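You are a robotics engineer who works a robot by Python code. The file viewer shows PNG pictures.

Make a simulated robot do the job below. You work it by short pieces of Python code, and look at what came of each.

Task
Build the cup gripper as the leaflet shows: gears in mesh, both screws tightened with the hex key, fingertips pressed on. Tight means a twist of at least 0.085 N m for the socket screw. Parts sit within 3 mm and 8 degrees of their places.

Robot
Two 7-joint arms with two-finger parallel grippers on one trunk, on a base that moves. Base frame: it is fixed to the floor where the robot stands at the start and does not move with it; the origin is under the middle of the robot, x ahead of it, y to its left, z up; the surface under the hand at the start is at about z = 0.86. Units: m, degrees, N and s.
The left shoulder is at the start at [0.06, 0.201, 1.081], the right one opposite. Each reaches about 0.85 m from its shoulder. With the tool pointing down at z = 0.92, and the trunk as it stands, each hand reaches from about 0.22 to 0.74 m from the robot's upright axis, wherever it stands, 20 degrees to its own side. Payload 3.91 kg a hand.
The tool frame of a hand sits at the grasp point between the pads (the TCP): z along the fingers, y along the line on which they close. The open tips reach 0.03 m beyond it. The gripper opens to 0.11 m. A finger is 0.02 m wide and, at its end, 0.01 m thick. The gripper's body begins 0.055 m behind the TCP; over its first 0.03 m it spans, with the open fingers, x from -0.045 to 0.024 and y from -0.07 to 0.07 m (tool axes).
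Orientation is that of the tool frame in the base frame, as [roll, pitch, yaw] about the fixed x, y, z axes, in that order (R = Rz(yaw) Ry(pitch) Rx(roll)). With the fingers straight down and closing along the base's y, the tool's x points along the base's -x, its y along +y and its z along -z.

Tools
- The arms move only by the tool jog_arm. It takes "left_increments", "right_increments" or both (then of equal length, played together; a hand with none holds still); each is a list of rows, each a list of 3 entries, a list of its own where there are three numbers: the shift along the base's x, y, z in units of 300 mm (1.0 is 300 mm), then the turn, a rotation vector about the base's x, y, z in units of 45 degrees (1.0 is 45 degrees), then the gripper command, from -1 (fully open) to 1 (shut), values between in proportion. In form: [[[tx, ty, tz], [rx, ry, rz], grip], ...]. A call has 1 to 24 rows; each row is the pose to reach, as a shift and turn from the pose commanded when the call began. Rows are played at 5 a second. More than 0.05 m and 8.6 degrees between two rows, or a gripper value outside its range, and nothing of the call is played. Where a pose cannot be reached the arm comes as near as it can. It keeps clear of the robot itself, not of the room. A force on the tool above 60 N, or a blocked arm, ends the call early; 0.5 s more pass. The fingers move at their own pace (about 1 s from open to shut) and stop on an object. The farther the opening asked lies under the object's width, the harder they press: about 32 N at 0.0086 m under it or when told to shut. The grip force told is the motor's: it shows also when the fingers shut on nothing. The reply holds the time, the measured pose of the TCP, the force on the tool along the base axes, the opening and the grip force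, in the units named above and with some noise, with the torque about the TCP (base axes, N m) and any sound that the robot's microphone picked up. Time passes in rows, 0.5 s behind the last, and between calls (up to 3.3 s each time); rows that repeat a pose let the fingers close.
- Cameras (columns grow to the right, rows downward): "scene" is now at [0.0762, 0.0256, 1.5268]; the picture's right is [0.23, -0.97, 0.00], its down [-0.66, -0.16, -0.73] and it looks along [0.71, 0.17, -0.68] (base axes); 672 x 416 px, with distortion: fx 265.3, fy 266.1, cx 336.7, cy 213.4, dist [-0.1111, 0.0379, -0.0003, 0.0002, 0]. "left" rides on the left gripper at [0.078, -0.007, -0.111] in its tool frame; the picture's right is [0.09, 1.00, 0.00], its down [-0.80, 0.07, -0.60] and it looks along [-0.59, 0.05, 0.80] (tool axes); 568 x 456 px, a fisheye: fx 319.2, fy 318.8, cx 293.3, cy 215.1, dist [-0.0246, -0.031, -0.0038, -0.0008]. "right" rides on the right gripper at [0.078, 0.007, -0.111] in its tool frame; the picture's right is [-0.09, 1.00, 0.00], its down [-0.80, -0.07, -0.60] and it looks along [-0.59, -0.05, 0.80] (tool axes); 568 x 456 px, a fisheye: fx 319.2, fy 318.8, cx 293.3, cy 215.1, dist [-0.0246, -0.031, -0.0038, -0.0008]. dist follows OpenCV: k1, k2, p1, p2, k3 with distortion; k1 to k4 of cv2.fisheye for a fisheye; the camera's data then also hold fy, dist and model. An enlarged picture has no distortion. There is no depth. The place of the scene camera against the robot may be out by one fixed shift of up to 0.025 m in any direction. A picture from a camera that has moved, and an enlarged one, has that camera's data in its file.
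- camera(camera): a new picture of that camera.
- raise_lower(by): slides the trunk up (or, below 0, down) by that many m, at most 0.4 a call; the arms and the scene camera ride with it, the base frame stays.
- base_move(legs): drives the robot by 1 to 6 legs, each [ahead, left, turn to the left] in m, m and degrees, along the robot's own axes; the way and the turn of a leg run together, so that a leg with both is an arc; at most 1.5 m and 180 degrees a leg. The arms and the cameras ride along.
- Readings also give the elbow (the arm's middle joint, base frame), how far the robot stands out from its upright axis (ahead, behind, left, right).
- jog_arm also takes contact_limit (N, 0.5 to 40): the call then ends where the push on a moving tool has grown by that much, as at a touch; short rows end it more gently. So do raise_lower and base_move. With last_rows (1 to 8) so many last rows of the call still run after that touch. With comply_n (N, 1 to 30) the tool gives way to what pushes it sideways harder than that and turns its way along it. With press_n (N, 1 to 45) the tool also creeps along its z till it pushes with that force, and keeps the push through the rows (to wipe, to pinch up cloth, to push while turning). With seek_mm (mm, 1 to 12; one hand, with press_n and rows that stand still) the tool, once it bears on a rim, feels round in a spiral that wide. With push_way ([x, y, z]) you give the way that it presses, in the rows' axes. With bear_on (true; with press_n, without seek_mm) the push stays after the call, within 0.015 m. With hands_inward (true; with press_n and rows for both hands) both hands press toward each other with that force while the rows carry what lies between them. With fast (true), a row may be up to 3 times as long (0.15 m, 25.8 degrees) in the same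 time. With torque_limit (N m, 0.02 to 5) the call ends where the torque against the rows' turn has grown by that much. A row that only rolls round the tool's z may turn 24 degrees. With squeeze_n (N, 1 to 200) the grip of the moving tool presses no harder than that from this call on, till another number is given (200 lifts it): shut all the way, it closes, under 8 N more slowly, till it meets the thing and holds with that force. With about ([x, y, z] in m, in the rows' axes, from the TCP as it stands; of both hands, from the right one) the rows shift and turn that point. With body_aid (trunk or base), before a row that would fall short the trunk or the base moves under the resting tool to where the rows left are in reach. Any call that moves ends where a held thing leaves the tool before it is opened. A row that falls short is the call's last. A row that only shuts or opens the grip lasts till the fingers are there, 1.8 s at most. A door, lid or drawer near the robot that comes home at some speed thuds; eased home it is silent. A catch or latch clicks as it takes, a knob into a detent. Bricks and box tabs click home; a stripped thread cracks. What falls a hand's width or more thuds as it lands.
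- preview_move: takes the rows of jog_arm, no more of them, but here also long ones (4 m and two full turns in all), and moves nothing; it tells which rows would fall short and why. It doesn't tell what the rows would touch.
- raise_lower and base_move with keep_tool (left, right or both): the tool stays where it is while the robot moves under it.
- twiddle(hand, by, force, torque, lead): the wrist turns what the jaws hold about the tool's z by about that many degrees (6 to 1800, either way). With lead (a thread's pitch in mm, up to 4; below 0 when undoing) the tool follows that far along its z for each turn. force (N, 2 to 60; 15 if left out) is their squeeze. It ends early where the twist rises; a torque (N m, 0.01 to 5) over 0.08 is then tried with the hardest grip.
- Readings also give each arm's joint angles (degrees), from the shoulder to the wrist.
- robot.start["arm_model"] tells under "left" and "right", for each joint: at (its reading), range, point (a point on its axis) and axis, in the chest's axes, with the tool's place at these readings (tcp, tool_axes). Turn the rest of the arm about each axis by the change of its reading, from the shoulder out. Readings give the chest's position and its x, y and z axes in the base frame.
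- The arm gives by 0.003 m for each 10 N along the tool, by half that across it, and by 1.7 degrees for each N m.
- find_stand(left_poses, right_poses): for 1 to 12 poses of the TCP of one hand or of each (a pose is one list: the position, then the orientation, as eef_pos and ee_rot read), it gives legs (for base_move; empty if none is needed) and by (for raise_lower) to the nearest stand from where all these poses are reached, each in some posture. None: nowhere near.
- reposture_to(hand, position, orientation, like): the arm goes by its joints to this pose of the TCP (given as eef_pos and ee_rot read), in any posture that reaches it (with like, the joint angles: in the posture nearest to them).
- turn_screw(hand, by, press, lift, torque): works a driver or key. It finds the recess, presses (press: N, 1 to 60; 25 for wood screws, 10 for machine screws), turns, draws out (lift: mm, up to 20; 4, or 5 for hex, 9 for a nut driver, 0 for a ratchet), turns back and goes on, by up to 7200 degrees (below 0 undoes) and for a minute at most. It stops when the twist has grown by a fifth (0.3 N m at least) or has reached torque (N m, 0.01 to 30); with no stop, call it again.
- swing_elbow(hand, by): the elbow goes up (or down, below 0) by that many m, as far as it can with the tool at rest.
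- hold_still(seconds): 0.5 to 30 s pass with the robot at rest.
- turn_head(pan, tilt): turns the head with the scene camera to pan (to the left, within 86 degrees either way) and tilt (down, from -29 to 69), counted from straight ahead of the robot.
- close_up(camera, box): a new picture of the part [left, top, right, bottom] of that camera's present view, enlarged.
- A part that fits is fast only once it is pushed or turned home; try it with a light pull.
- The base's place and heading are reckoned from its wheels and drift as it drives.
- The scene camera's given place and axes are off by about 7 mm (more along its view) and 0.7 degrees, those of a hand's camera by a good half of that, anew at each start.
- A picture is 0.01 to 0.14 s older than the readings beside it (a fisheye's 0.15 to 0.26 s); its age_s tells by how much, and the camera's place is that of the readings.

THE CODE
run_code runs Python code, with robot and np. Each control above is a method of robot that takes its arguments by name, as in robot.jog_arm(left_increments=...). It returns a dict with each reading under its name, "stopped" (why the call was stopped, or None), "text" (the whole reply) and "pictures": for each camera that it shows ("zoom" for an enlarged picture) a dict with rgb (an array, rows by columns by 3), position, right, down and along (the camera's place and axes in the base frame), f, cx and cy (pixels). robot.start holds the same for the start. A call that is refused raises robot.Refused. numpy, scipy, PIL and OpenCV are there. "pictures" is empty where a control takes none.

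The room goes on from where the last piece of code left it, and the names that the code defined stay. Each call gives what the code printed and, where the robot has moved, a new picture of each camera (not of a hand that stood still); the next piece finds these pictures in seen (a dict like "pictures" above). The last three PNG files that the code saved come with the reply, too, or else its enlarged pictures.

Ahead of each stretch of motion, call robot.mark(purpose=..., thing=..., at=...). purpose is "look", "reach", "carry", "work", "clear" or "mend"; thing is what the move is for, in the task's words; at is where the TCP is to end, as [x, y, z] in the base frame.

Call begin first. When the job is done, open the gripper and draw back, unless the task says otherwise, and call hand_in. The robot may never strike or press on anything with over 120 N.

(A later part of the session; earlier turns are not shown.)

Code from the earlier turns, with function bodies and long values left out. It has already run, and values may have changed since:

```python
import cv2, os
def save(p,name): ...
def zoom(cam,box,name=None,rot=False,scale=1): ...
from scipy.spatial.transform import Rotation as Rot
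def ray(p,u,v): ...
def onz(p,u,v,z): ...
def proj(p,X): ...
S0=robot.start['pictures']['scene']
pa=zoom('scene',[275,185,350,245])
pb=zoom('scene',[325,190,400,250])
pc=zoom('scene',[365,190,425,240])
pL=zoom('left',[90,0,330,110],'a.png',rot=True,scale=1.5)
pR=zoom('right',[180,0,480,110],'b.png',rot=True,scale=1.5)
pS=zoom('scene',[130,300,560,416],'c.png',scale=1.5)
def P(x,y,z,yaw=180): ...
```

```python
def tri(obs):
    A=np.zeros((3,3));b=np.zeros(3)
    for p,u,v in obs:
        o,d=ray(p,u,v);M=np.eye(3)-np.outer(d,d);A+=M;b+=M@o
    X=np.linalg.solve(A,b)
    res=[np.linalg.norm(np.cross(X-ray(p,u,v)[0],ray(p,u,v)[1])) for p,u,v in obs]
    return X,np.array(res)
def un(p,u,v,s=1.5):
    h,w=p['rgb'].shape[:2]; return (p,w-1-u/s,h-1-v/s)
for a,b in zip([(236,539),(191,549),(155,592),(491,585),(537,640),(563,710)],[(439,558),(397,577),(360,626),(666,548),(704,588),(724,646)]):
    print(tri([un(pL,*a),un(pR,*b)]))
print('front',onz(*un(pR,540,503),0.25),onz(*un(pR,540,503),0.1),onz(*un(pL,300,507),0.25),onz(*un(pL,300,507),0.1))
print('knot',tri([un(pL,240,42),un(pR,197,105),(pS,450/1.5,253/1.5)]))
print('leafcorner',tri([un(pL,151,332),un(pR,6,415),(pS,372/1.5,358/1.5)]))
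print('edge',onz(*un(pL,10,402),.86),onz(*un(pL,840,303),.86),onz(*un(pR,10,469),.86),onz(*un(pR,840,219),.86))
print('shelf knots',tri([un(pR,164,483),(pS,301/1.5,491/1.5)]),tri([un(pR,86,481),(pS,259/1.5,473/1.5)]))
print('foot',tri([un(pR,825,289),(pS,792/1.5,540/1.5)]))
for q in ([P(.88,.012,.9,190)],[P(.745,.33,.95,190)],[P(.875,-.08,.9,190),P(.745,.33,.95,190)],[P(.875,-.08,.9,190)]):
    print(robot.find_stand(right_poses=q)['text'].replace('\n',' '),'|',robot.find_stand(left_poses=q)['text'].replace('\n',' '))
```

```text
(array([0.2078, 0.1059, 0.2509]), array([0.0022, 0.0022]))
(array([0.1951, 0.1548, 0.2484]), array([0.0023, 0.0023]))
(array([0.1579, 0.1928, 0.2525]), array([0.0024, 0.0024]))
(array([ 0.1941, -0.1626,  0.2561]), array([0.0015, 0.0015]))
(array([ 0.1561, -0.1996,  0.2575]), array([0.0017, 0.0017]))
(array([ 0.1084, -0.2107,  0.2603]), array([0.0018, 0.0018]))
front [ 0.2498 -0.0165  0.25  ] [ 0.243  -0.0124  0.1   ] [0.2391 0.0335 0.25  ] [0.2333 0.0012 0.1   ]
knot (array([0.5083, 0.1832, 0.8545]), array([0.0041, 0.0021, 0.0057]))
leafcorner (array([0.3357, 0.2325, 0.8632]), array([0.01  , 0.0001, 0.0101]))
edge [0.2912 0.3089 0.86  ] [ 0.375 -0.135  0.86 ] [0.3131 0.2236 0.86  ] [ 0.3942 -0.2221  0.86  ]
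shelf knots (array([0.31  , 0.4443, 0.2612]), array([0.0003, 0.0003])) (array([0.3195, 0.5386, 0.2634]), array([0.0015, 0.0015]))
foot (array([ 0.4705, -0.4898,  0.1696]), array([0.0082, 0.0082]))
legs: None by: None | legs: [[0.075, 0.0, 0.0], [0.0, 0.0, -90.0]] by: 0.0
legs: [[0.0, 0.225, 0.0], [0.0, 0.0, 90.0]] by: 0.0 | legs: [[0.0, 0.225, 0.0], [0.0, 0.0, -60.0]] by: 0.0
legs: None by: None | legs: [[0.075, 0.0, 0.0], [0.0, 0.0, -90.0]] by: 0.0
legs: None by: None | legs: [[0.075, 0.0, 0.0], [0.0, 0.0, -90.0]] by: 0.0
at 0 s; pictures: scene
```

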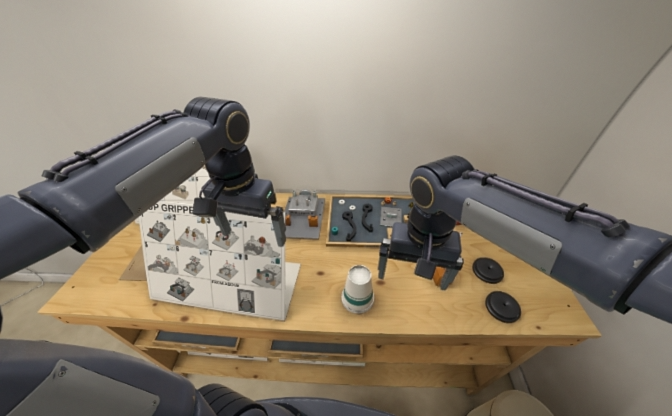

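```python
th=np.radians(10.7);U=np.array([np.cos(th),np.sin(th),0]);W=np.array([-np.sin(th),np.cos(th),0]);Z=np.array([0,0,1.])
def uw(X): X=np.array(X); return np.array([X@U,X@W,X[2]])
for z in(.25,.262): print('shelf edge',uw(onz(*un(pR,5,541),z)),uw(onz(*un(pR,800,291),z)),uw(onz(pS,110/1.5,486/1.5,z)),uw(onz(pS,795/1.5,521/1.5,z)))
print('wall',uw(onz(S0,60,283,0)),uw(onz(S0,10,281,0)))
print('back edge',uw(onz(pa,150/2,112/2,.86)),uw(onz(pa,1300/2,133/2,.86)))
p1=zoom('left',[0,130,200,280]);p2=zoom('scene',[400,200,560,330]);p3=zoom('right',[70,130,300,280])
print('straw top',[ (uw(t[0]),t[1]) for t in [tri([un(p1,422,156,1),(p2,392/1.5,153/1.5)]),tri([un(p1,472,190,1),(p2,392/1.5,153/1.5)])]])
t=tri([un(p1,311,296,1),un(p3,172,218,1)]);print('straw base',uw(t[0]),t[1])
t=tri([un(pL,552,69),(pS,535/1.5,258/1.5)]);print('cup top',uw(t[0]),t[1])
pl=zoom('left',[270,40,568,260]);
t=tri([(pl,418,559),(S0,136,205)]);print('leaf top L',uw(t[0]),t[1])
print('leaf top R ray',[uw(onz(pa,300/2,378/2,z)) for z in (1.05,1.08,1.1,1.12,1.15)])
print('leaf bottom R',uw([0.3357, 0.2325, 0.8632]))
print('bin',uw(onz(S0,495,398,0.4)), uw(onz(*un(pL,612,440),0.03)),uw(onz(*un(pR,805,392),0.03)))
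pw=zoom('left',[0,0,200,160],'a.png',rot=True,scale=1.5)
pw2=zoom('right',[0,0,220,160],'b.png',rot=True,scale=1.5)
pw3=zoom('scene',[100,130,260,260],'c.png',scale=1.5)
```

```text
shelf edge [0.3819 0.5629 0.25  ] [ 0.3721 -0.4887  0.25  ] [0.3804 0.7568 0.25  ] [ 0.3847 -0.5585  0.25  ]
shelf edge [0.3807 0.555  0.262 ] [ 0.371 -0.484  0.262] [0.3776 0.7498 0.262 ] [ 0.3819 -0.5532  0.262 ]
wall [0.9116 2.0012 0.    ] [0.9135 2.3589 0.    ]
back edge [0.9056 0.3004 0.86  ] [ 0.9116 -0.0344  0.86  ]
straw top [(array([ 0.5537, -0.2846,  1.0506]), array([0.014, 0.014])), (array([ 0.5136, -0.2656,  1.0724]), array([0.0001, 0.0001]))]
straw base [ 0.5199 -0.2821  0.9108] [0.0005 0.0005]
cup top [ 0.4473 -0.0276  0.9788] [0.0022 0.0022]
leaf top L [0.4699 0.457  1.181 ] [0.0086 0.0086]
leaf top R ray [array([0.5905, 0.1713, 1.05  ]), array([0.5583, 0.1612, 1.08  ]), array([0.5369, 0.1545, 1.1   ]), array([0.5155, 0.1478, 1.12  ]), array([0.4833, 0.1377, 1.15  ])]
leaf bottom R [0.373  0.1661 0.8632]
bin [ 0.3122 -0.5687  0.4   ] [ 0.2518 -0.515   0.03  ] [ 0.2527 -0.5085  0.03  ]
at 0 s; pictures: a.png, b.png, c.png
```

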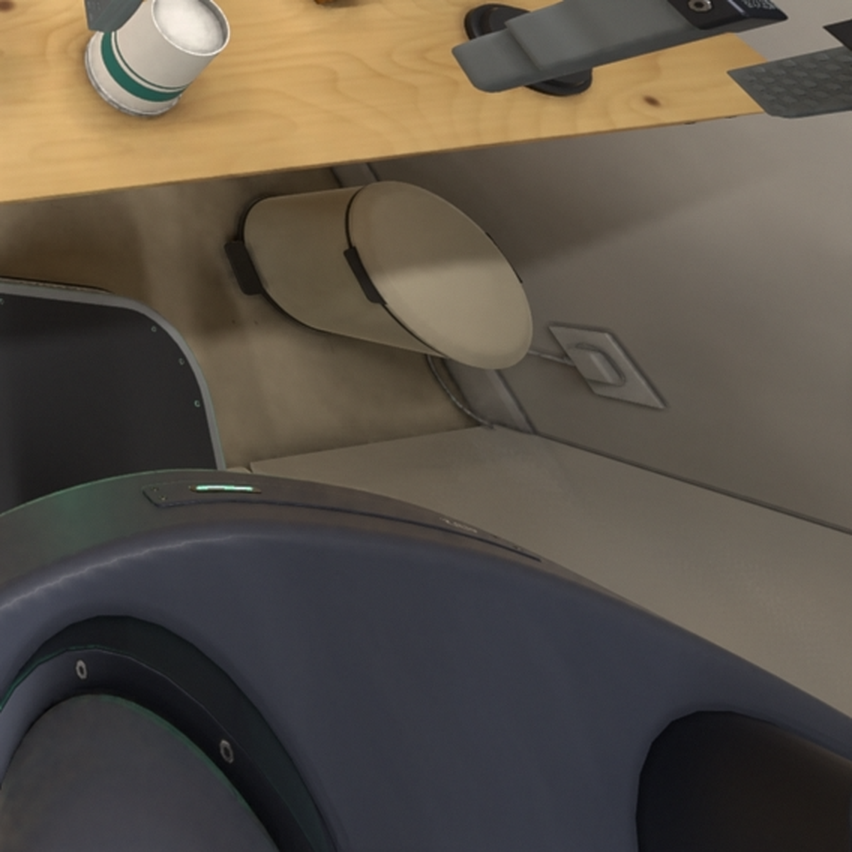

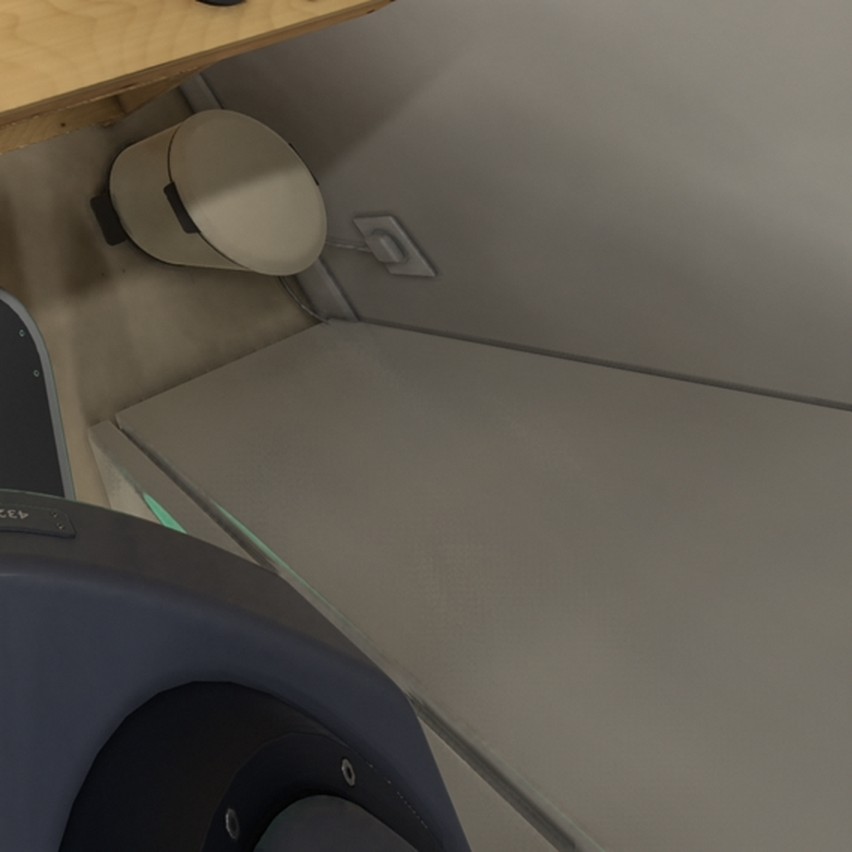

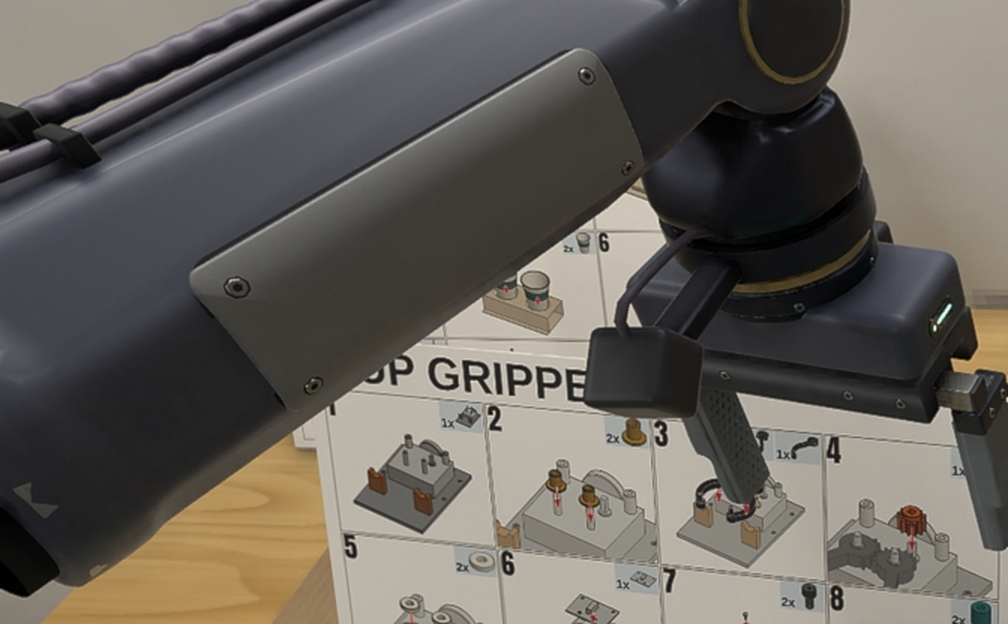

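```python
for a,b in [((252,463),(116,415)),((492,426),(326,322)),((549,324),(354,217)),((667,408),(437,276)),((347,252),(164,186))]:
    t=tri([un(pw,*a),un(pw2,*b)]);print(uw(t[0]),t[1])
o,d=ray(*un(pw2,850,411));print(uw(o),uw(d))
o,d=ray(*un(pw2,600,850));print(uw(o),uw(d))
o,d=ray(*un(pw2,470,850));print(uw(o),uw(d))
o,d=ray(*un(pw2,88,430));print(uw(o),uw(d),uw(onz(*un(pw2,88,430),0.03)))
print(uw(onz(*un(pw2,116,415),0.0)),uw(onz(*un(pw2,326,322),0.0)),uw(onz(*un(pw2,358,321),0.08)))
p=zoom('right',[0,0,120,120],'a.png',rot=True,scale=1.5)
p=zoom('right',[100,0,260,60],'b.png',rot=True,scale=1.5)
p=zoom('left',[340,0,568,130],'c.png',rot=True,scale=1.5)
```

```text
[-0.0632 -0.3718  0.0698] [0.001 0.001]
[-0.0523 -0.8165  0.1122] [0.0005 0.0005]
[ 0.1017 -0.8659  0.2906] [0.0001 0.0001]
[ 0.0255 -0.8464  0.3889] [0.0004 0.0004]
[ 0.2393 -0.5189  0.3769] [0.0024 0.0024]
[ 0.2818 -0.0975  1.2442] [-0.3379 -0.7549 -0.5621]
[ 0.2818 -0.0975  1.2442] [-0.534  -0.424  -0.7315]
[ 0.2818 -0.0975  1.2442] [-0.5343 -0.3407 -0.7736]
[ 0.2818 -0.0975  1.2442] [-0.2787 -0.1737 -0.9445] [-0.0765 -0.3208  0.03  ]
[-0.0826 -0.3881  0.    ] [-0.0848 -0.8877  0.    ] [-0.0773 -0.8994  0.08  ]
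at 0 s; pictures: a.png, b.png, c.png
```

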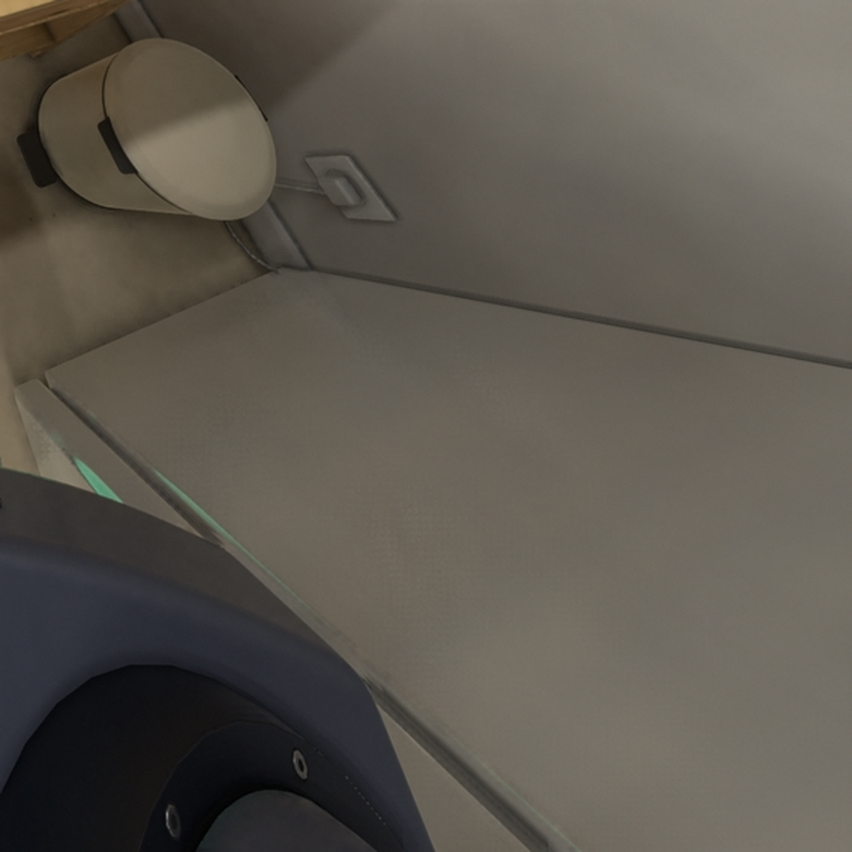

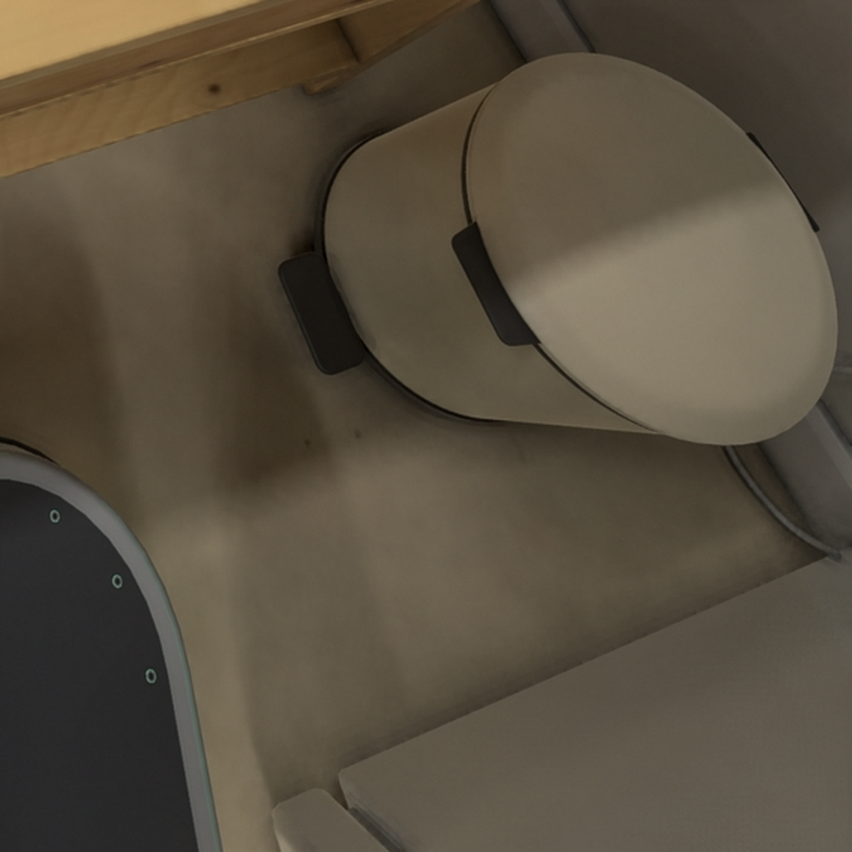

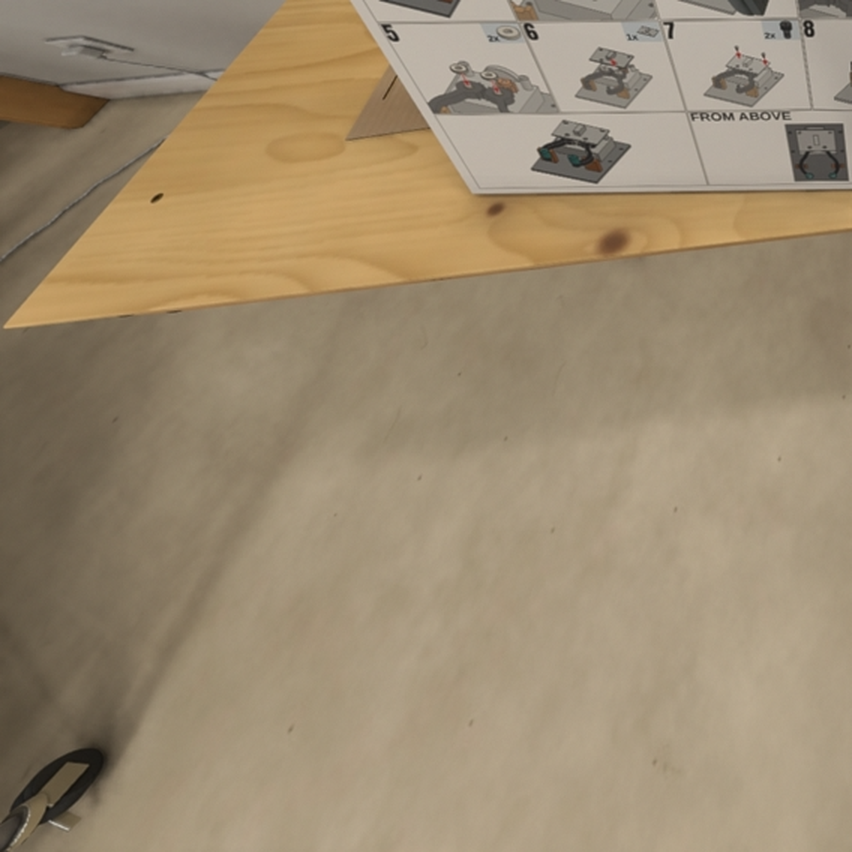

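```python
robot.mark(purpose='look',thing='cabinet beside the bench',at=[0.3573,0.2647,1.1973])
r=robot.turn_head(pan=-80,tilt=30);print(r['text'])
```

```text
t: 2.1
left_eef_pos: [0.3578, 0.265, 1.1976]
left_ee_rot: [180.0, -0.1, 179.9]
left_wrist_force: [0.6, -0.7, 0.7]
left_moment: [-0.02, 0.02, 0.02]
left_grip_width: 0.11
left_gripper_force: 0.0
left_joint angles: [-8.1, -1.7, 1.5, 94.1, -19.7, 91.1, 9.8]
left_elbow: [0.0491, 0.3202, 1.3969]
right_eef_pos: [0.3739, -0.0501, 1.1316]
right_ee_rot: [-179.9, -0.1, 179.9]
right_wrist_force: [0.2, -0.4, -0.3]
right_moment: [-0.03, -0.02, 0.01]
right_grip_width: 0.11
right_gripper_force: 0.1
right_joint angles: [-38.7, 18.2, -3.0, 96.9, -15.6, 77.5, 40.8]
right_elbow: [0.1419, -0.2487, 1.4052]
trunk travel left (down, up): [-0.525, 0.065]
robot x, y, heading: [0.0006, 0.0016, 0.0]
stands out: [0.427, 0.287, 0.386, 0.318]
chest position: [0.0004, 0.0007, 1.0812]
chest axes: [[1.0, 0.0, -0.0012], [0.0, 1.0, -0.0004], [0.0012, 0.0004, 1.0]]
head pan, tilt: [-80.0, 30.1]
at 2 s; pictures: scene
```

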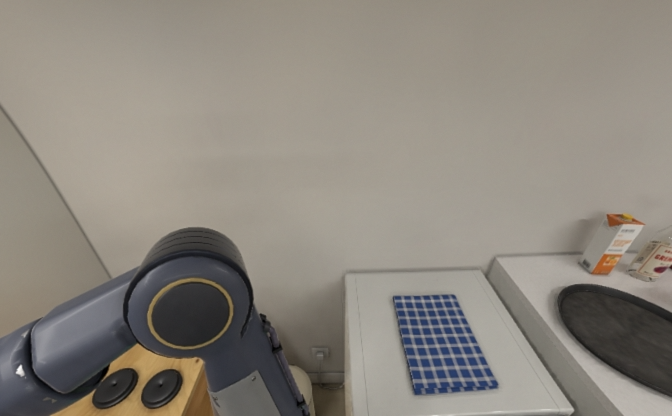

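```python
S1=seen['scene']
o,d=ray(S1,346,274);o=uw(o);d=uw(d);print(o+d*(-0.85-o[1])/d[1])
print(uw(onz(S1,346,415,.85)),uw(onz(S1,572,410,.85)))
AM=robot.start['arm_model']['left']
def fk(q):
    R=np.eye(3);t=np.zeros(3);pts=[]
    for i in range(7):
        p=np.array(AM['point'][i]);a=np.array(AM['axis'][i]);a=a/np.linalg.norm(a)
        pts.append(R@p+t)
        Ri=Rot.from_rotvec(a*np.radians(q[i]-AM['at'][i])).as_matrix()
        t=R@(p-Ri@p)+t;R=R@Ri
    return R@np.array(AM['tcp'])+t,R@np.array(AM['tool_axes']).T,np.array(pts)
from scipy.optimize import least_squares
lo=np.array(AM['range'])[:,0];hi=np.array(AM['range'])[:,1]
def ik(pos,Rm,q0):
    def f(q):
        p,R,_=fk(q);return np.r_[(p-pos)*1000,Rot.from_matrix(R@Rm.T).as_rotvec()*300,(q-q0)*0.01]
    s=least_squares(f,np.clip(q0,lo+.1,hi-.1),bounds=(lo,hi));return s.x,np.linalg.norm(s.fun[:6])
ub,wb=0.10,0.05
Rd=Rot.from_euler('xyz',[180,0,270],degrees=True).as_matrix()  # in chest axes: tool x = -left
for n,(u,w,z) in dict(start=(.365,-.307,1.19),bush=(.845,-.237,.89),pinion=(.867,-.151,.89),pin=(.79,.187,.94),post=(.84,.21,1.05),tip=(.69,.046,.9),trayend=(.85,-.33,.9),front=(.66,-.3,.9)).items():
    pos=np.array([-(w-wb),u-ub,z-1.0812]);q,e=ik(pos,Rd,np.array([50,30,0,60,0,90,0.]));E=fk(q)[2][3]
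    print(n,q.round(0),round(e,1),'elbow u,w,z',np.array([ub+E[1],wb-E[0],E[2]+1.0812]).round(2))
# arc
T=ub*U+wb*W;turn=np.radians(-79.3)
al=Rot.from_euler('z',-turn/2).apply(T)/(np.sin(turn/2)/(turn/2));print(al)
for s in np.linspace(0.1,1,10):
    a=turn*s;c=Rot.from_euler('z',a/2).apply(al*s)*np.sin(a/2)/(a/2)
    cs=np.array([uw(c+Rot.from_euler('z',a).apply([i*.108,j*.108,0])) for i in(1,-1) for j in(1,-1)])
    print(round(s,1),uw(c)[:2],'shelf',round(.375-cs[:,0].max()-.142,3),'cab',round(np.min(np.hypot(np.maximum(cs[:,0]+.06,0),cs[:,1]+.32))-.142,3))
```

```text
[-0.0737 -0.85    0.8652]
[-0.055  -0.3847  0.85  ] [-0.5996 -0.3775  0.85  ]
start [ 23.  -2.  31.  96. -19.  89.  99.] 0.0 elbow u,w,z [0.41 0.   1.4 ]
bush [ 61.  47. -11.  50.   1.  65.  22.] 0.0 elbow u,w,z [ 0.58 -0.13  1.22]
pinion [ 70.  45. -11.  52.   3.  64.  13.] 0.0 elbow u,w,z [ 0.59 -0.09  1.23]
pin [106.  31. -13.  71.  18.  61. -32.] 0.0 elbow u,w,z [0.56 0.04 1.29]
post [112.  35.  -9.  42.  15.  85. -28.] 0.0 elbow u,w,z [0.56 0.07 1.28]
tip [ 85.  18. -17. 106.  14.  38. -19.] 0.0 elbow u,w,z [ 0.51 -0.02  1.35]
trayend [56. 60. -9. 23. -3. 80. 31.] 0.0 elbow u,w,z [ 0.59 -0.17  1.16]
front [ 37.  30. -17.  89.  -6.  46.  43.] 0.0 elbow u,w,z [ 0.5  -0.15  1.32]
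[0.0275 0.1181 0.    ]
0.1 [0.0056 0.0107] shelf 0.091 cab 0.093
0.2 [0.0127 0.0206] shelf 0.075 cab 0.088
0.3 [0.0211 0.0293] shelf 0.062 cab 0.085
0.4 [0.0306 0.0369] shelf 0.05 cab 0.084
0.5 [0.041 0.043] shelf 0.04 cab 0.086
0.6 [0.0522 0.0477] shelf 0.032 cab 0.09
0.7 [0.0639 0.0507] shelf 0.027 cab 0.096
0.8 [0.0759 0.0522] shelf 0.024 cab 0.105
0.9 [0.088  0.0519] shelf 0.023 cab 0.114
1.0 [0.1  0.05] shelf 0.025 cab 0.125
at 2 s; pictures: none, as the robot has not moved
```

```python
T=0.095*U+0.04*W
al=Rot.from_euler('z',-turn/2).apply(T)/(np.sin(turn/2)/(turn/2))
robot.mark(purpose='reach',thing='gripper kit on the bench',at=list(map(float,T+Rot.from_euler('z',turn).apply([0.3573,0.2647,1.1973]))))
r=robot.base_move(legs=[[float(al[0]),float(al[1]),-79.3]]);print(r['text'],T)
robot.mark(purpose='look',thing='gripper kit on the bench',at=list(map(float,r['left_eef_pos'])))
r=robot.turn_head(pan=84,tilt=45);print(r['text'])
```

```text
t: 5.8
left_eef_pos: [0.423, -0.2328, 1.1975]
left_ee_rot: [-179.9, -0.1, 102.5]
left_wrist_force: [0.1, 0.0, 0.3]
left_moment: [0.01, 0.01, 0.03]
left_grip_width: 0.11
left_gripper_force: 0.0
left_joint angles: [-8.1, -1.8, 1.5, 94.2, -19.7, 91.1, 9.9]
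left_elbow: [0.4087, 0.0838, 1.3979]
right_eef_pos: [0.1185, -0.3151, 1.1317]
right_ee_rot: [-180.0, -0.1, 102.5]
right_wrist_force: [0.1, -0.2, 0.6]
right_moment: [0.01, 0.02, 0.01]
right_grip_width: 0.11
right_gripper_force: 0.2
right_joint angles: [-38.7, 18.1, -3.0, 96.9, -15.6, 77.5, 40.9]
right_elbow: [-0.129, -0.1324, 1.4049]
trunk travel left (down, up): [-0.525, 0.065]
robot x, y, heading: [0.0905, 0.0568, -77.6]
stands out: [0.426, 0.287, 0.386, 0.319]
chest position: [0.0876, 0.0583, 1.0804]
chest axes: [[0.216, -0.9764, -0.001], [0.9764, 0.216, -0.0004], [0.0006, -0.0009, 1.0]]
head pan, tilt: [-80.0, 30.1] [0.0859 0.0569 0.    ]
t: 8.8
left_eef_pos: [0.4233, -0.2332, 1.1973]
left_ee_rot: [-179.8, -0.1, 102.5]
left_wrist_force: [-0.3, -0.3, 0.7]
left_moment: [-0.02, 0.01, -0.02]
left_grip_width: 0.11
left_gripper_force: 0.0
left_joint angles: [-8.1, -1.7, 1.5, 94.1, -19.7, 91.1, 9.9]
left_elbow: [0.4087, 0.0838, 1.3979]
right_eef_pos: [0.1188, -0.3156, 1.1315]
right_ee_rot: [-179.9, -0.1, 102.5]
right_wrist_force: [0.5, -0.3, 0.4]
right_moment: [0.01, 0.03, -0.01]
right_grip_width: 0.11
right_gripper_force: 0.1
right_joint angles: [-38.7, 18.2, -3.0, 96.9, -15.6, 77.5, 40.8]
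right_elbow: [-0.1257, -0.1302, 1.4052]
trunk travel left (down, up): [-0.525, 0.065]
robot x, y, heading: [0.0904, 0.0568, -77.6]
stands out: [0.427, 0.287, 0.386, 0.318]
chest position: [0.0876, 0.0581, 1.0804]
chest axes: [[0.2166, -0.9763, -0.0012], [0.9763, 0.2166, -0.0005], [0.0007, -0.001, 1.0]]
head pan, tilt: [83.9, 44.9]
at 9 s; pictures: scene, right, left
```

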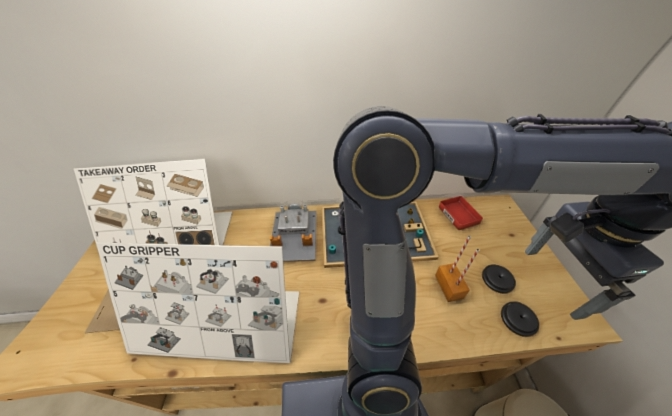

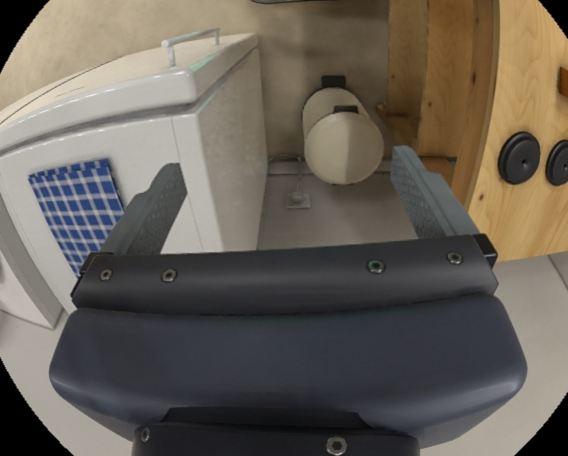

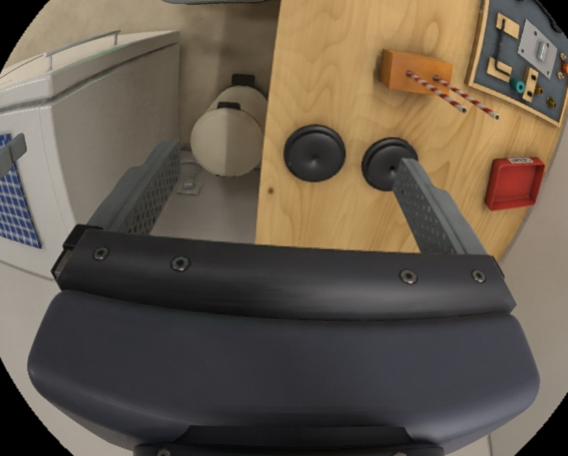

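```python
last=r
S2=seen['scene']
q1=zoom('scene',[385,195,485,270],'a.png',scale=2)
q2=zoom('left',[470,0,568,130],'b.png',scale=2)
q3=zoom('scene',[188,262,288,300],'c.png',scale=2)
```

```text
at 9 s; pictures: a.png, b.png, c.png
```

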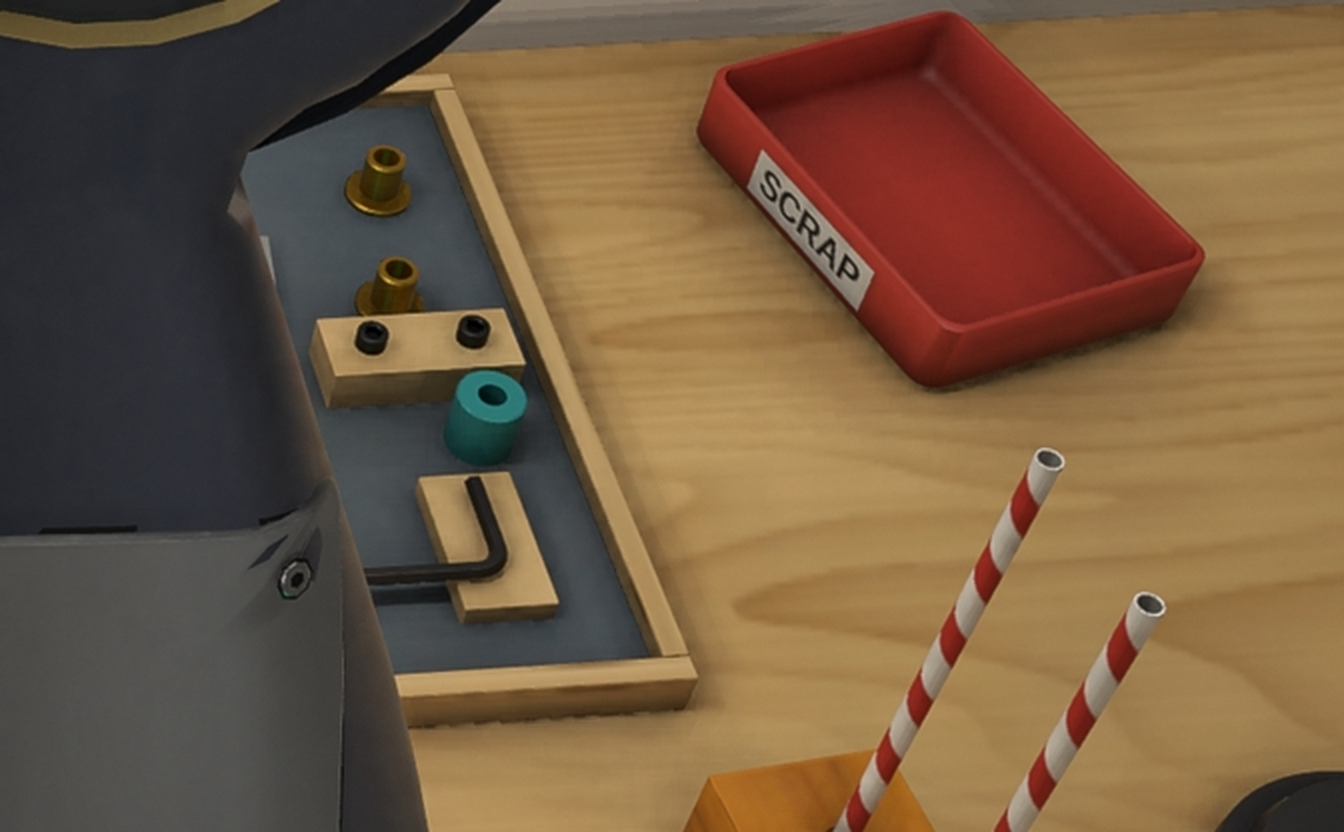

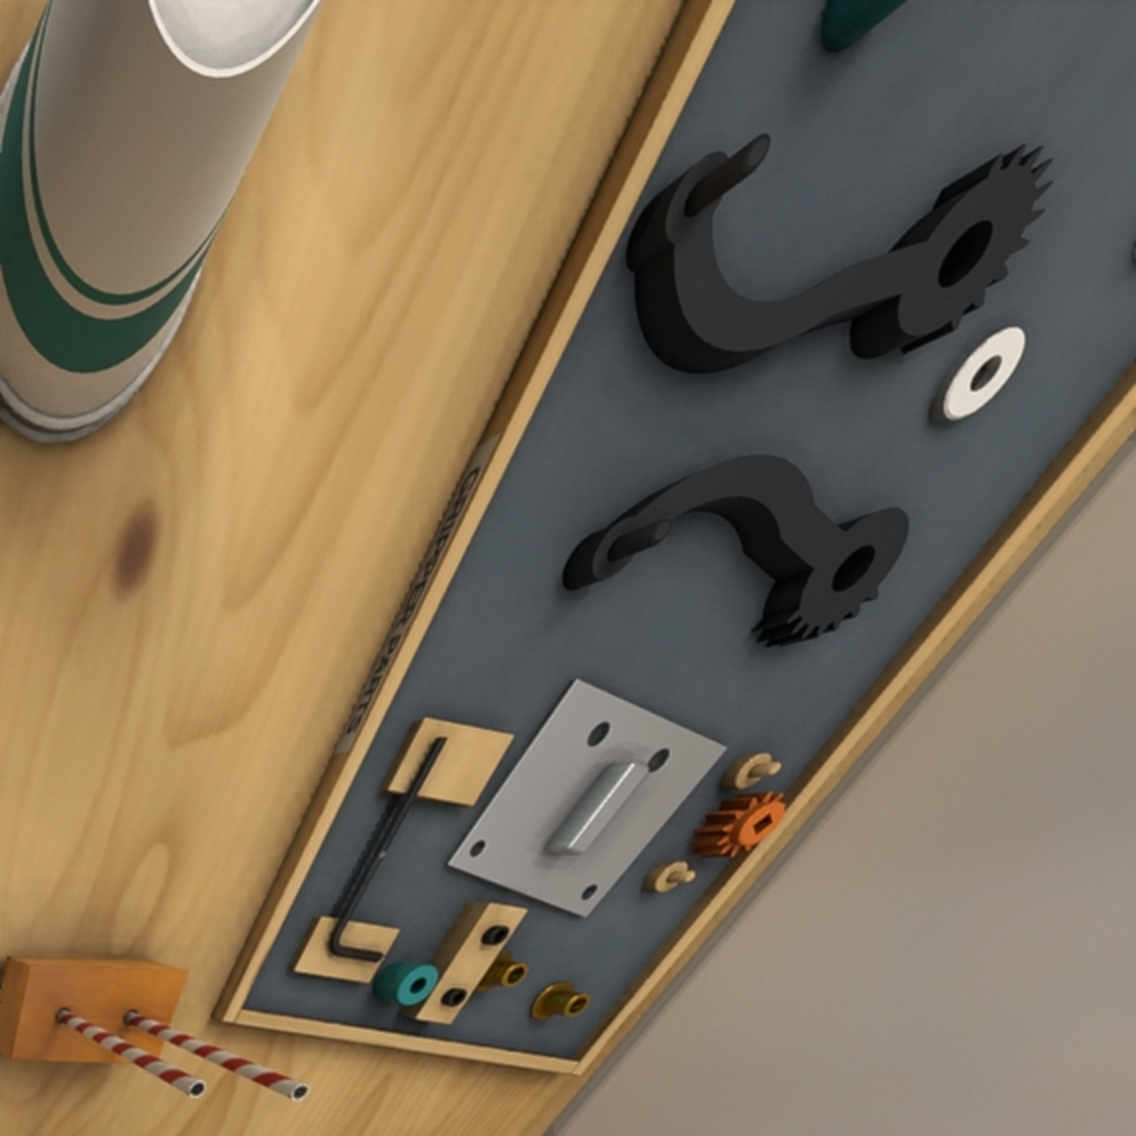

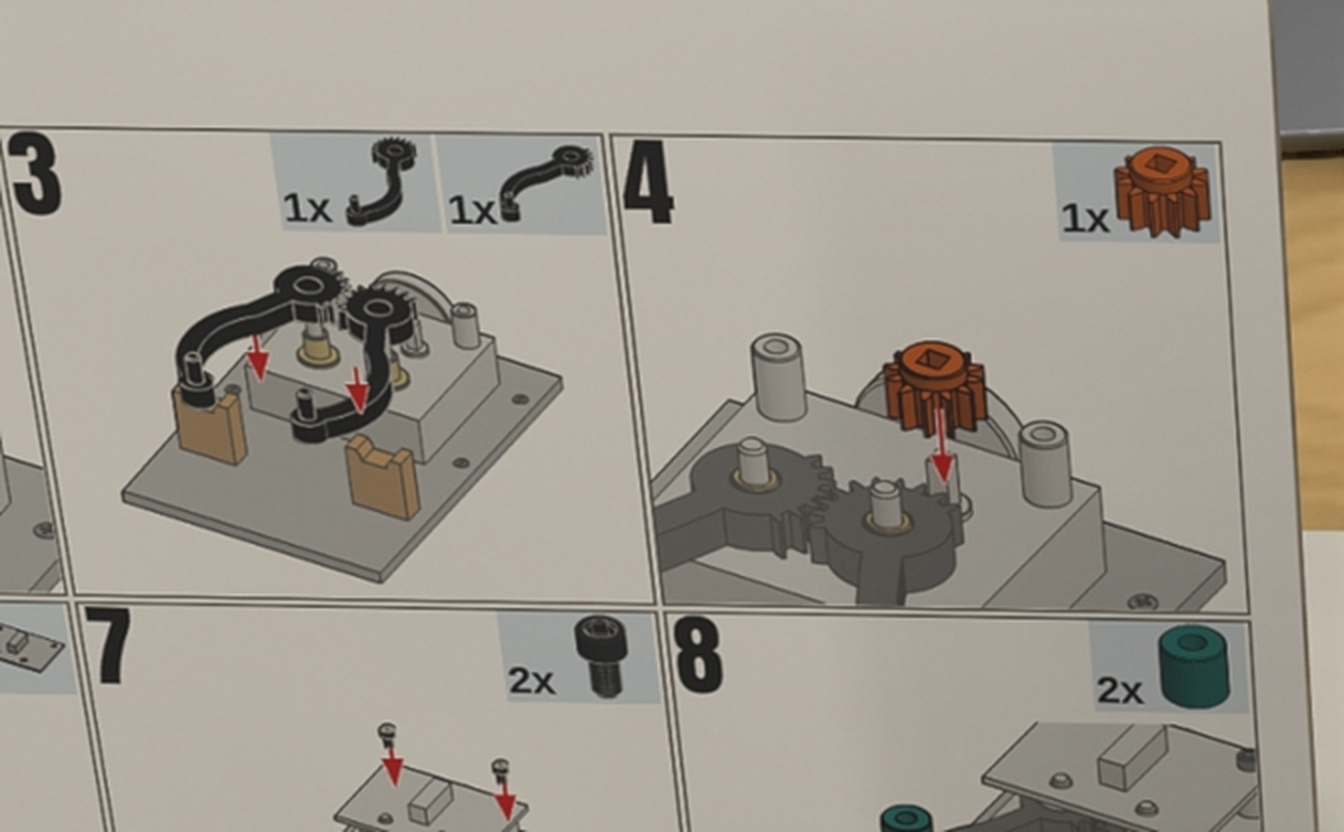

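```python
for n,a,b in [('bushA',(387,158),(577,1002)),('bushB',(399,269),(514,972)),('screw1',(372,332),(497,935)),('screw2',(475,326),(455,996)),('tip2',(492,395),(420,986)),('trayFR',(697,675),(222,1019)),('trayBR',(448,74),(580,1072)),('keytip',(473,480),(380,956)),('straw1',(1047,460),(299,1092)),('straw2',(1148,605),(197,1088))]:
    t=tri([(q1,a[0]/2,a[1]/2),(q2,b[0]/2,b[1]/2)]);print(n,t[0],uw(t[0]),t[1])
for i in range(4):
    r=robot.camera(camera='left');p=r['pictures']['left'];print(p['position'],p['right'],p['down'],p['along'])
print(r.keys(),r['text'])
print({k:v for k,v in q2.items() if k!='rgb'})
g1=zoom('left',[130,125,200,195],'a.png',scale=1.5);g2=zoom('left',[375,140,445,210],'b.png',scale=1.5)
```

```text
bushA [ 0.8488 -0.0777  0.9036] [ 0.8196 -0.2339  0.9036] [0.0012 0.0012]
bushB [ 0.8001 -0.0772  0.9033] [ 0.7718 -0.2244  0.9033] [0.0017 0.0017]
screw1 [ 0.7728 -0.0669  0.9042] [ 0.747  -0.2092  0.9042] [0.0013 0.0013]
screw2 [ 0.7774 -0.0969  0.9049] [ 0.7459 -0.2396  0.9049] [0.0017 0.0017]
tip2 [ 0.7524 -0.0992  0.9045] [ 0.7209 -0.2372  0.9045] [0.0005 0.0005]
trayFR [ 0.666  -0.1471  0.8917] [ 0.6271 -0.2682  0.8917] [0.0026 0.0026]
trayBR [ 0.9035 -0.1042  0.8921] [ 0.8685 -0.2701  0.8921] [0.0013 0.0013]
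keytip [ 0.726 -0.093  0.896] [ 0.6961 -0.2261  0.896 ] [0.0014 0.0014]
straw1 [ 0.6038 -0.1635  1.0601] [ 0.563  -0.2728  1.0601] [0.0008 0.0008]
straw2 [ 0.5654 -0.1739  1.0608] [ 0.5232 -0.2759  1.0608] [0.0016 0.0016]
[ 0.3997 -0.1562  1.3088] [ 0.9531  0.3027 -0.0007] [ 0.2442 -0.7676  0.5926] [ 0.1788 -0.565  -0.8055]
[ 0.3997 -0.1562  1.3088] [ 0.9531  0.3027 -0.0007] [ 0.2442 -0.7676  0.5926] [ 0.1788 -0.565  -0.8055]
[ 0.3997 -0.1562  1.3088] [ 0.9531  0.3027 -0.0007] [ 0.2442 -0.7676  0.5926] [ 0.1788 -0.565  -0.8055]
[ 0.3997 -0.1562  1.3088] [ 0.9531  0.3027 -0.0007] [ 0.2442 -0.7676  0.5926] [ 0.1788 -0.565  -0.8055]
dict_keys(['stopped', 'text', 'taken', 'pictures']) taken
{'position': array([ 0.3997, -0.1562,  1.3088]), 'right': array([ 0.9531,  0.3027, -0.0007]), 'down': array([ 0.2442, -0.7676,  0.5926]), 'along': array([ 0.1788, -0.565 , -0.8055]), 'f': 310.0, 'cx': -97.0, 'cy': 664.6, 'age_s': 0.177}
at 9 s; pictures: a.png, b.png
```

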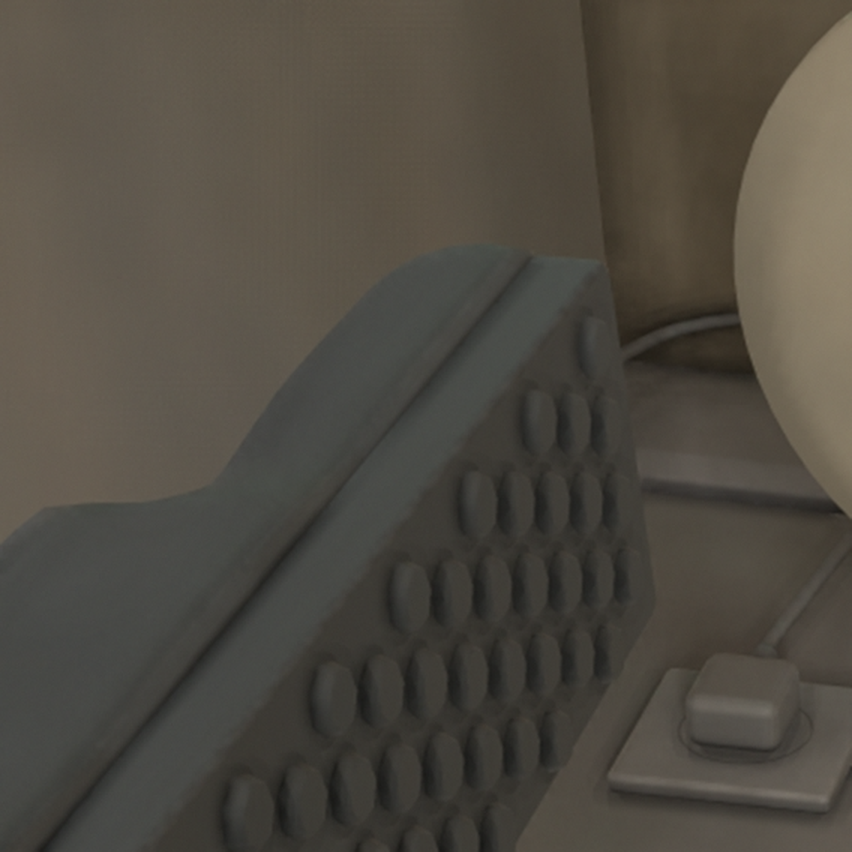

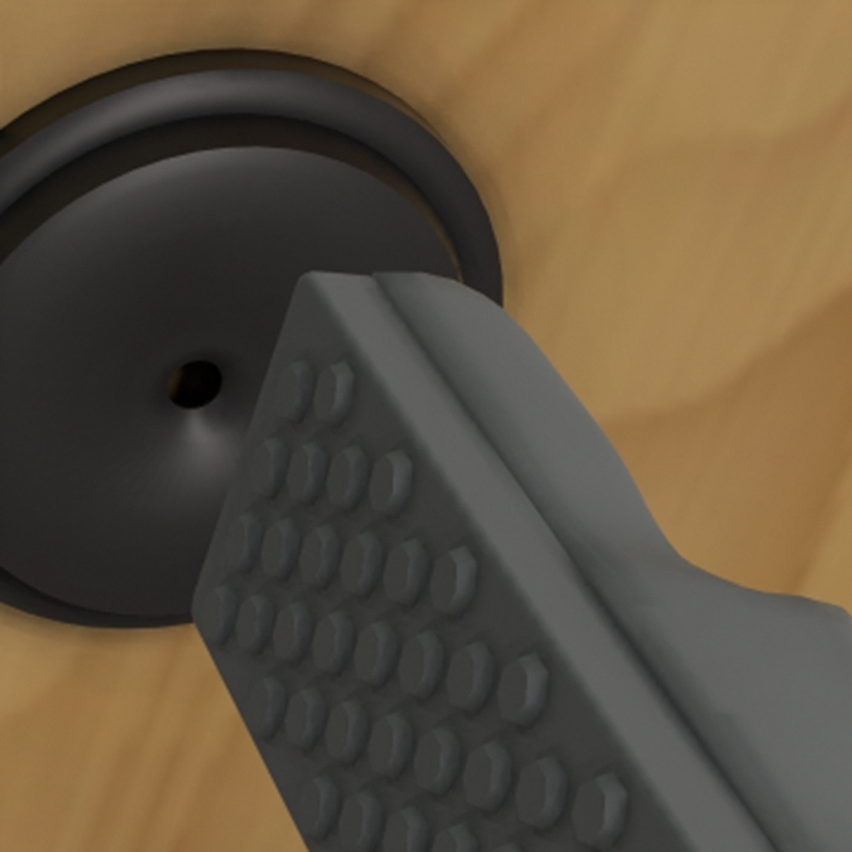

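```python
def RM(e): return Rot.from_euler('xyz',e,degrees=True).as_matrix()
def camR(p):
    M=np.array([p['right'],p['down'],p['along']]).T; u,s,vt=np.linalg.svd(M); return u@vt
for rr,pp in [(robot.start,robot.start['pictures']['left']),(last,g1)]:
    Rt=RM(rr['left_ee_rot']);print(Rt.T@(pp['position']-np.array(rr['left_eef_pos'])));print((Rt.T@camR(pp)).T)
Rt=RM(last['left_ee_rot']);Pt=np.array(last['left_eef_pos'])
for g,u,v,y in [(g1,603,260,-.055),(g1,656,600,-.055),(g2,303,271,.055),(g2,191,612,.055)]:
    o,d=ray(g,u/1.5,v/1.5);o=Rt.T@(o-Pt);d=Rt.T@d
    print(o+d*(y-o[1])/d[1], o+d*(0.03-o[2])/d[2])
```

```text
[ 0.0777 -0.0033 -0.1109]
[[ 0.0894  0.996   0.0007]
 [-0.7997  0.0722 -0.5961]
 [-0.5938  0.0527  0.8029]]
[ 0.0805 -0.0068 -0.1113]
[[ 0.0892  0.996  -0.0026]
 [-0.8012  0.0702 -0.5942]
 [-0.5917  0.0551  0.8043]]
[ 0.0213 -0.055   0.0215] [ 0.0175 -0.0581  0.03  ]
[ 0.003  -0.055   0.0219] [-0.0016 -0.0579  0.03  ]
[0.0172 0.055  0.0306] [0.0174 0.0548 0.03  ]
[-0.0024  0.055   0.0305] [-0.0021  0.0548  0.03  ]
at 9 s; pictures: none, as the robot has not moved
```

```python
from scipy.spatial.transform import Slerp
from scipy.ndimage import gaussian_filter1d
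ST={'left':None,'right':None}; GR={'left':0.11,'right':0.11}; LOG=[]
def upd(r):
    global last
    last=r
    for h in ST: ST[h]=(np.array(r[h+'_eef_pos']),RM(r[h+'_ee_rot']))
    return r
upd(last)
def gcmd(w): return float(np.clip(1-2*w/0.11,-1,1))
YAW0=190.7
def Rz(a): return Rot.from_euler('z',a,degrees=True).as_matrix()
def down(dyaw=0,tilt=0):
    # tool down, camera towards the robot; tilt>0 leans the wrist towards the camera side
    return RM([180,0,YAW0+dyaw])@Rot.from_euler('y',tilt,degrees=True).as_matrix()
def X(u,w,z): return u*U+w*W+z*Z
def plan(wps,hand='left',v=0.04,wv=7.5,blend=0.03,nmin=2):
    Ps=[ST[hand][0]];Rs=[ST[hand][1]]
    for w_ in wps:
        p,R=w_ if isinstance(w_,tuple) else (w_,None)
        Ps.append(np.array(p,float));Rs.append(Rs[-1] if R is None else R)
    Ps=np.array(Ps);Rr=Rot.from_matrix(np.array(Rs))
    seg=np.array([max(np.linalg.norm(Ps[i+1]-Ps[i])/v,np.degrees((Rr[i+1]*Rr[i].inv()).magnitude())/wv,1e-4) for i in range(len(Ps)-1)])
    s=np.r_[0,np.cumsum(seg)];L=s[-1];ss=np.linspace(0,L,600)
    PP=np.stack([np.interp(ss,s,Ps[:,k]) for k in range(3)],1)
    RV=(Slerp(s,Rr)(ss)*Rr[0].inv()).as_rotvec()
    if len(Ps)>2 and blend>0:
        sg=blend/v/2/(L/599);n=min(int(4*sg)+1,599)
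        def sm(A):
            B=np.r_[2*A[0]-A[n:0:-1],A,2*A[-1]-A[-2:-n-2:-1]];return gaussian_filter1d(B,sg,axis=0)[n:-n]
        PP=sm(PP);RV=sm(RV)
    ramp=min(2.0,max(L,0.5));N=max(int(np.ceil(L+ramp)),nmin)
    t=np.linspace(0,N,1001);vel=np.minimum(1,np.minimum(t,N-t)/ramp);c=np.cumsum(vel);c=c/c[-1]
    f=np.interp(np.arange(1,N+1),t,c)*L
    return np.stack([np.interp(f,ss,PP[:,k]) for k in range(3)],1)-Ps[0],np.stack([np.interp(f,ss,RV[:,k]) for k in range(3)],1)
def rows_of(dP,dR,g):
    g=np.broadcast_to(g,(len(dP),))
    return [[[float(x) for x in p/0.3],[float(x) for x in np.degrees(r_)/45],gcmd(w_)] for p,r_,w_ in zip(dP,dR,g)]
def brief(r,hand='left'):
    print('t',r['t'],'stop',r['stopped'],'uwz',uw(r[hand+'_eef_pos']),'rot',r[hand+'_ee_rot'],'F',r[hand+'_wrist_force'],'M',r[hand+'_moment'],'w',r[hand+'_grip_width'],'gf',r[hand+'_gripper_force'])
    known=('t:','left_','right_','trunk','robot x','stands','chest','head')
    for l in r['text'].split('\n'):
        if not l.startswith(known): print('  >>',l)
def go(wps,grip=None,hand='left',v=0.04,wv=7.5,blend=0.03,nmin=2,hold=0,gfrom=0,check=True,**kw):
    dP,dR=plan(wps,hand,v,wv,blend,nmin)
    if hold: dP=np.r_[dP,np.repeat(dP[-1:],hold,0)];dR=np.r_[dR,np.repeat(dR[-1:],hold,0)]
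    g=np.full(len(dP),GR[hand])
    if grip is not None: g[int(gfrom*len(dP)):]=grip
    rows=rows_of(dP,dR,g)
    assert len(rows)<=24,len(rows)
    if check:
        pv=robot.preview_move(**{hand+'_increments':rows})
        if 'short' in pv['text'] and 'no row' not in pv['text'].lower(): print('PREVIEW',pv['text']); 
        if check=='only': print(len(rows),pv['text']);return pv
    r=upd(robot.jog_arm(**{hand+'_increments':rows},**kw));GR[hand]=float(g[-1]);brief(r,hand);return r
def mark(purpose,thing,at): robot.mark(purpose=purpose,thing=thing,at=[round(float(a),4) for a in at])
go([(X(.58,-.20,1.17),down(-60)),(X(.70,-.17,1.09),down(-40))],grip=0.03,check='only')
```

```text
12 every row is in reach
at 9 s; pictures: scene
```

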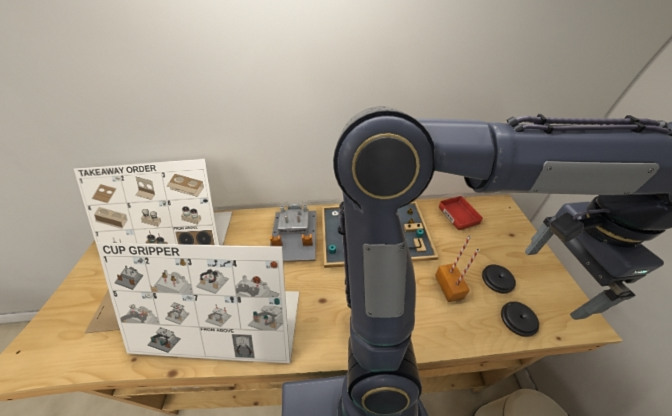

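```python
VIEWS={}
def keep(name):
    VIEWS[name]=dict(P=ST['left'][0].copy(),R=ST['left'][1].copy(),cam=robot.camera(camera='left')['pictures']['left'],q=last['left_joint angles'])
    c=VIEWS[name]['cam'];print(name,'cam in tool',ST['left'][1].T@(c['position']-ST['left'][0]))
keep('v0')
mark('reach','bushing',X(.83,-.235,.91))
r=go([(X(.58,-.20,1.17),down(-60)),(X(.71,-.17,1.08),down(-40))],hold=1)
keep('v1')
```

```text
v0 cam in tool [ 0.0805 -0.0068 -0.1113]
t 12.2 stop None uwz [ 0.7094 -0.1682  1.0801] rot [179.8, 0.0, 150.6] F [1.1, 1.7, 0.9] M [0.0, -0.03, -0.01] w 0.11 gf 0.1
  >> left joints allow a turn about the tool's z of: [160.0, -240.0]
v1 cam in tool [ 0.0799 -0.0059 -0.1121]
at 12 s; pictures: scene, left
```

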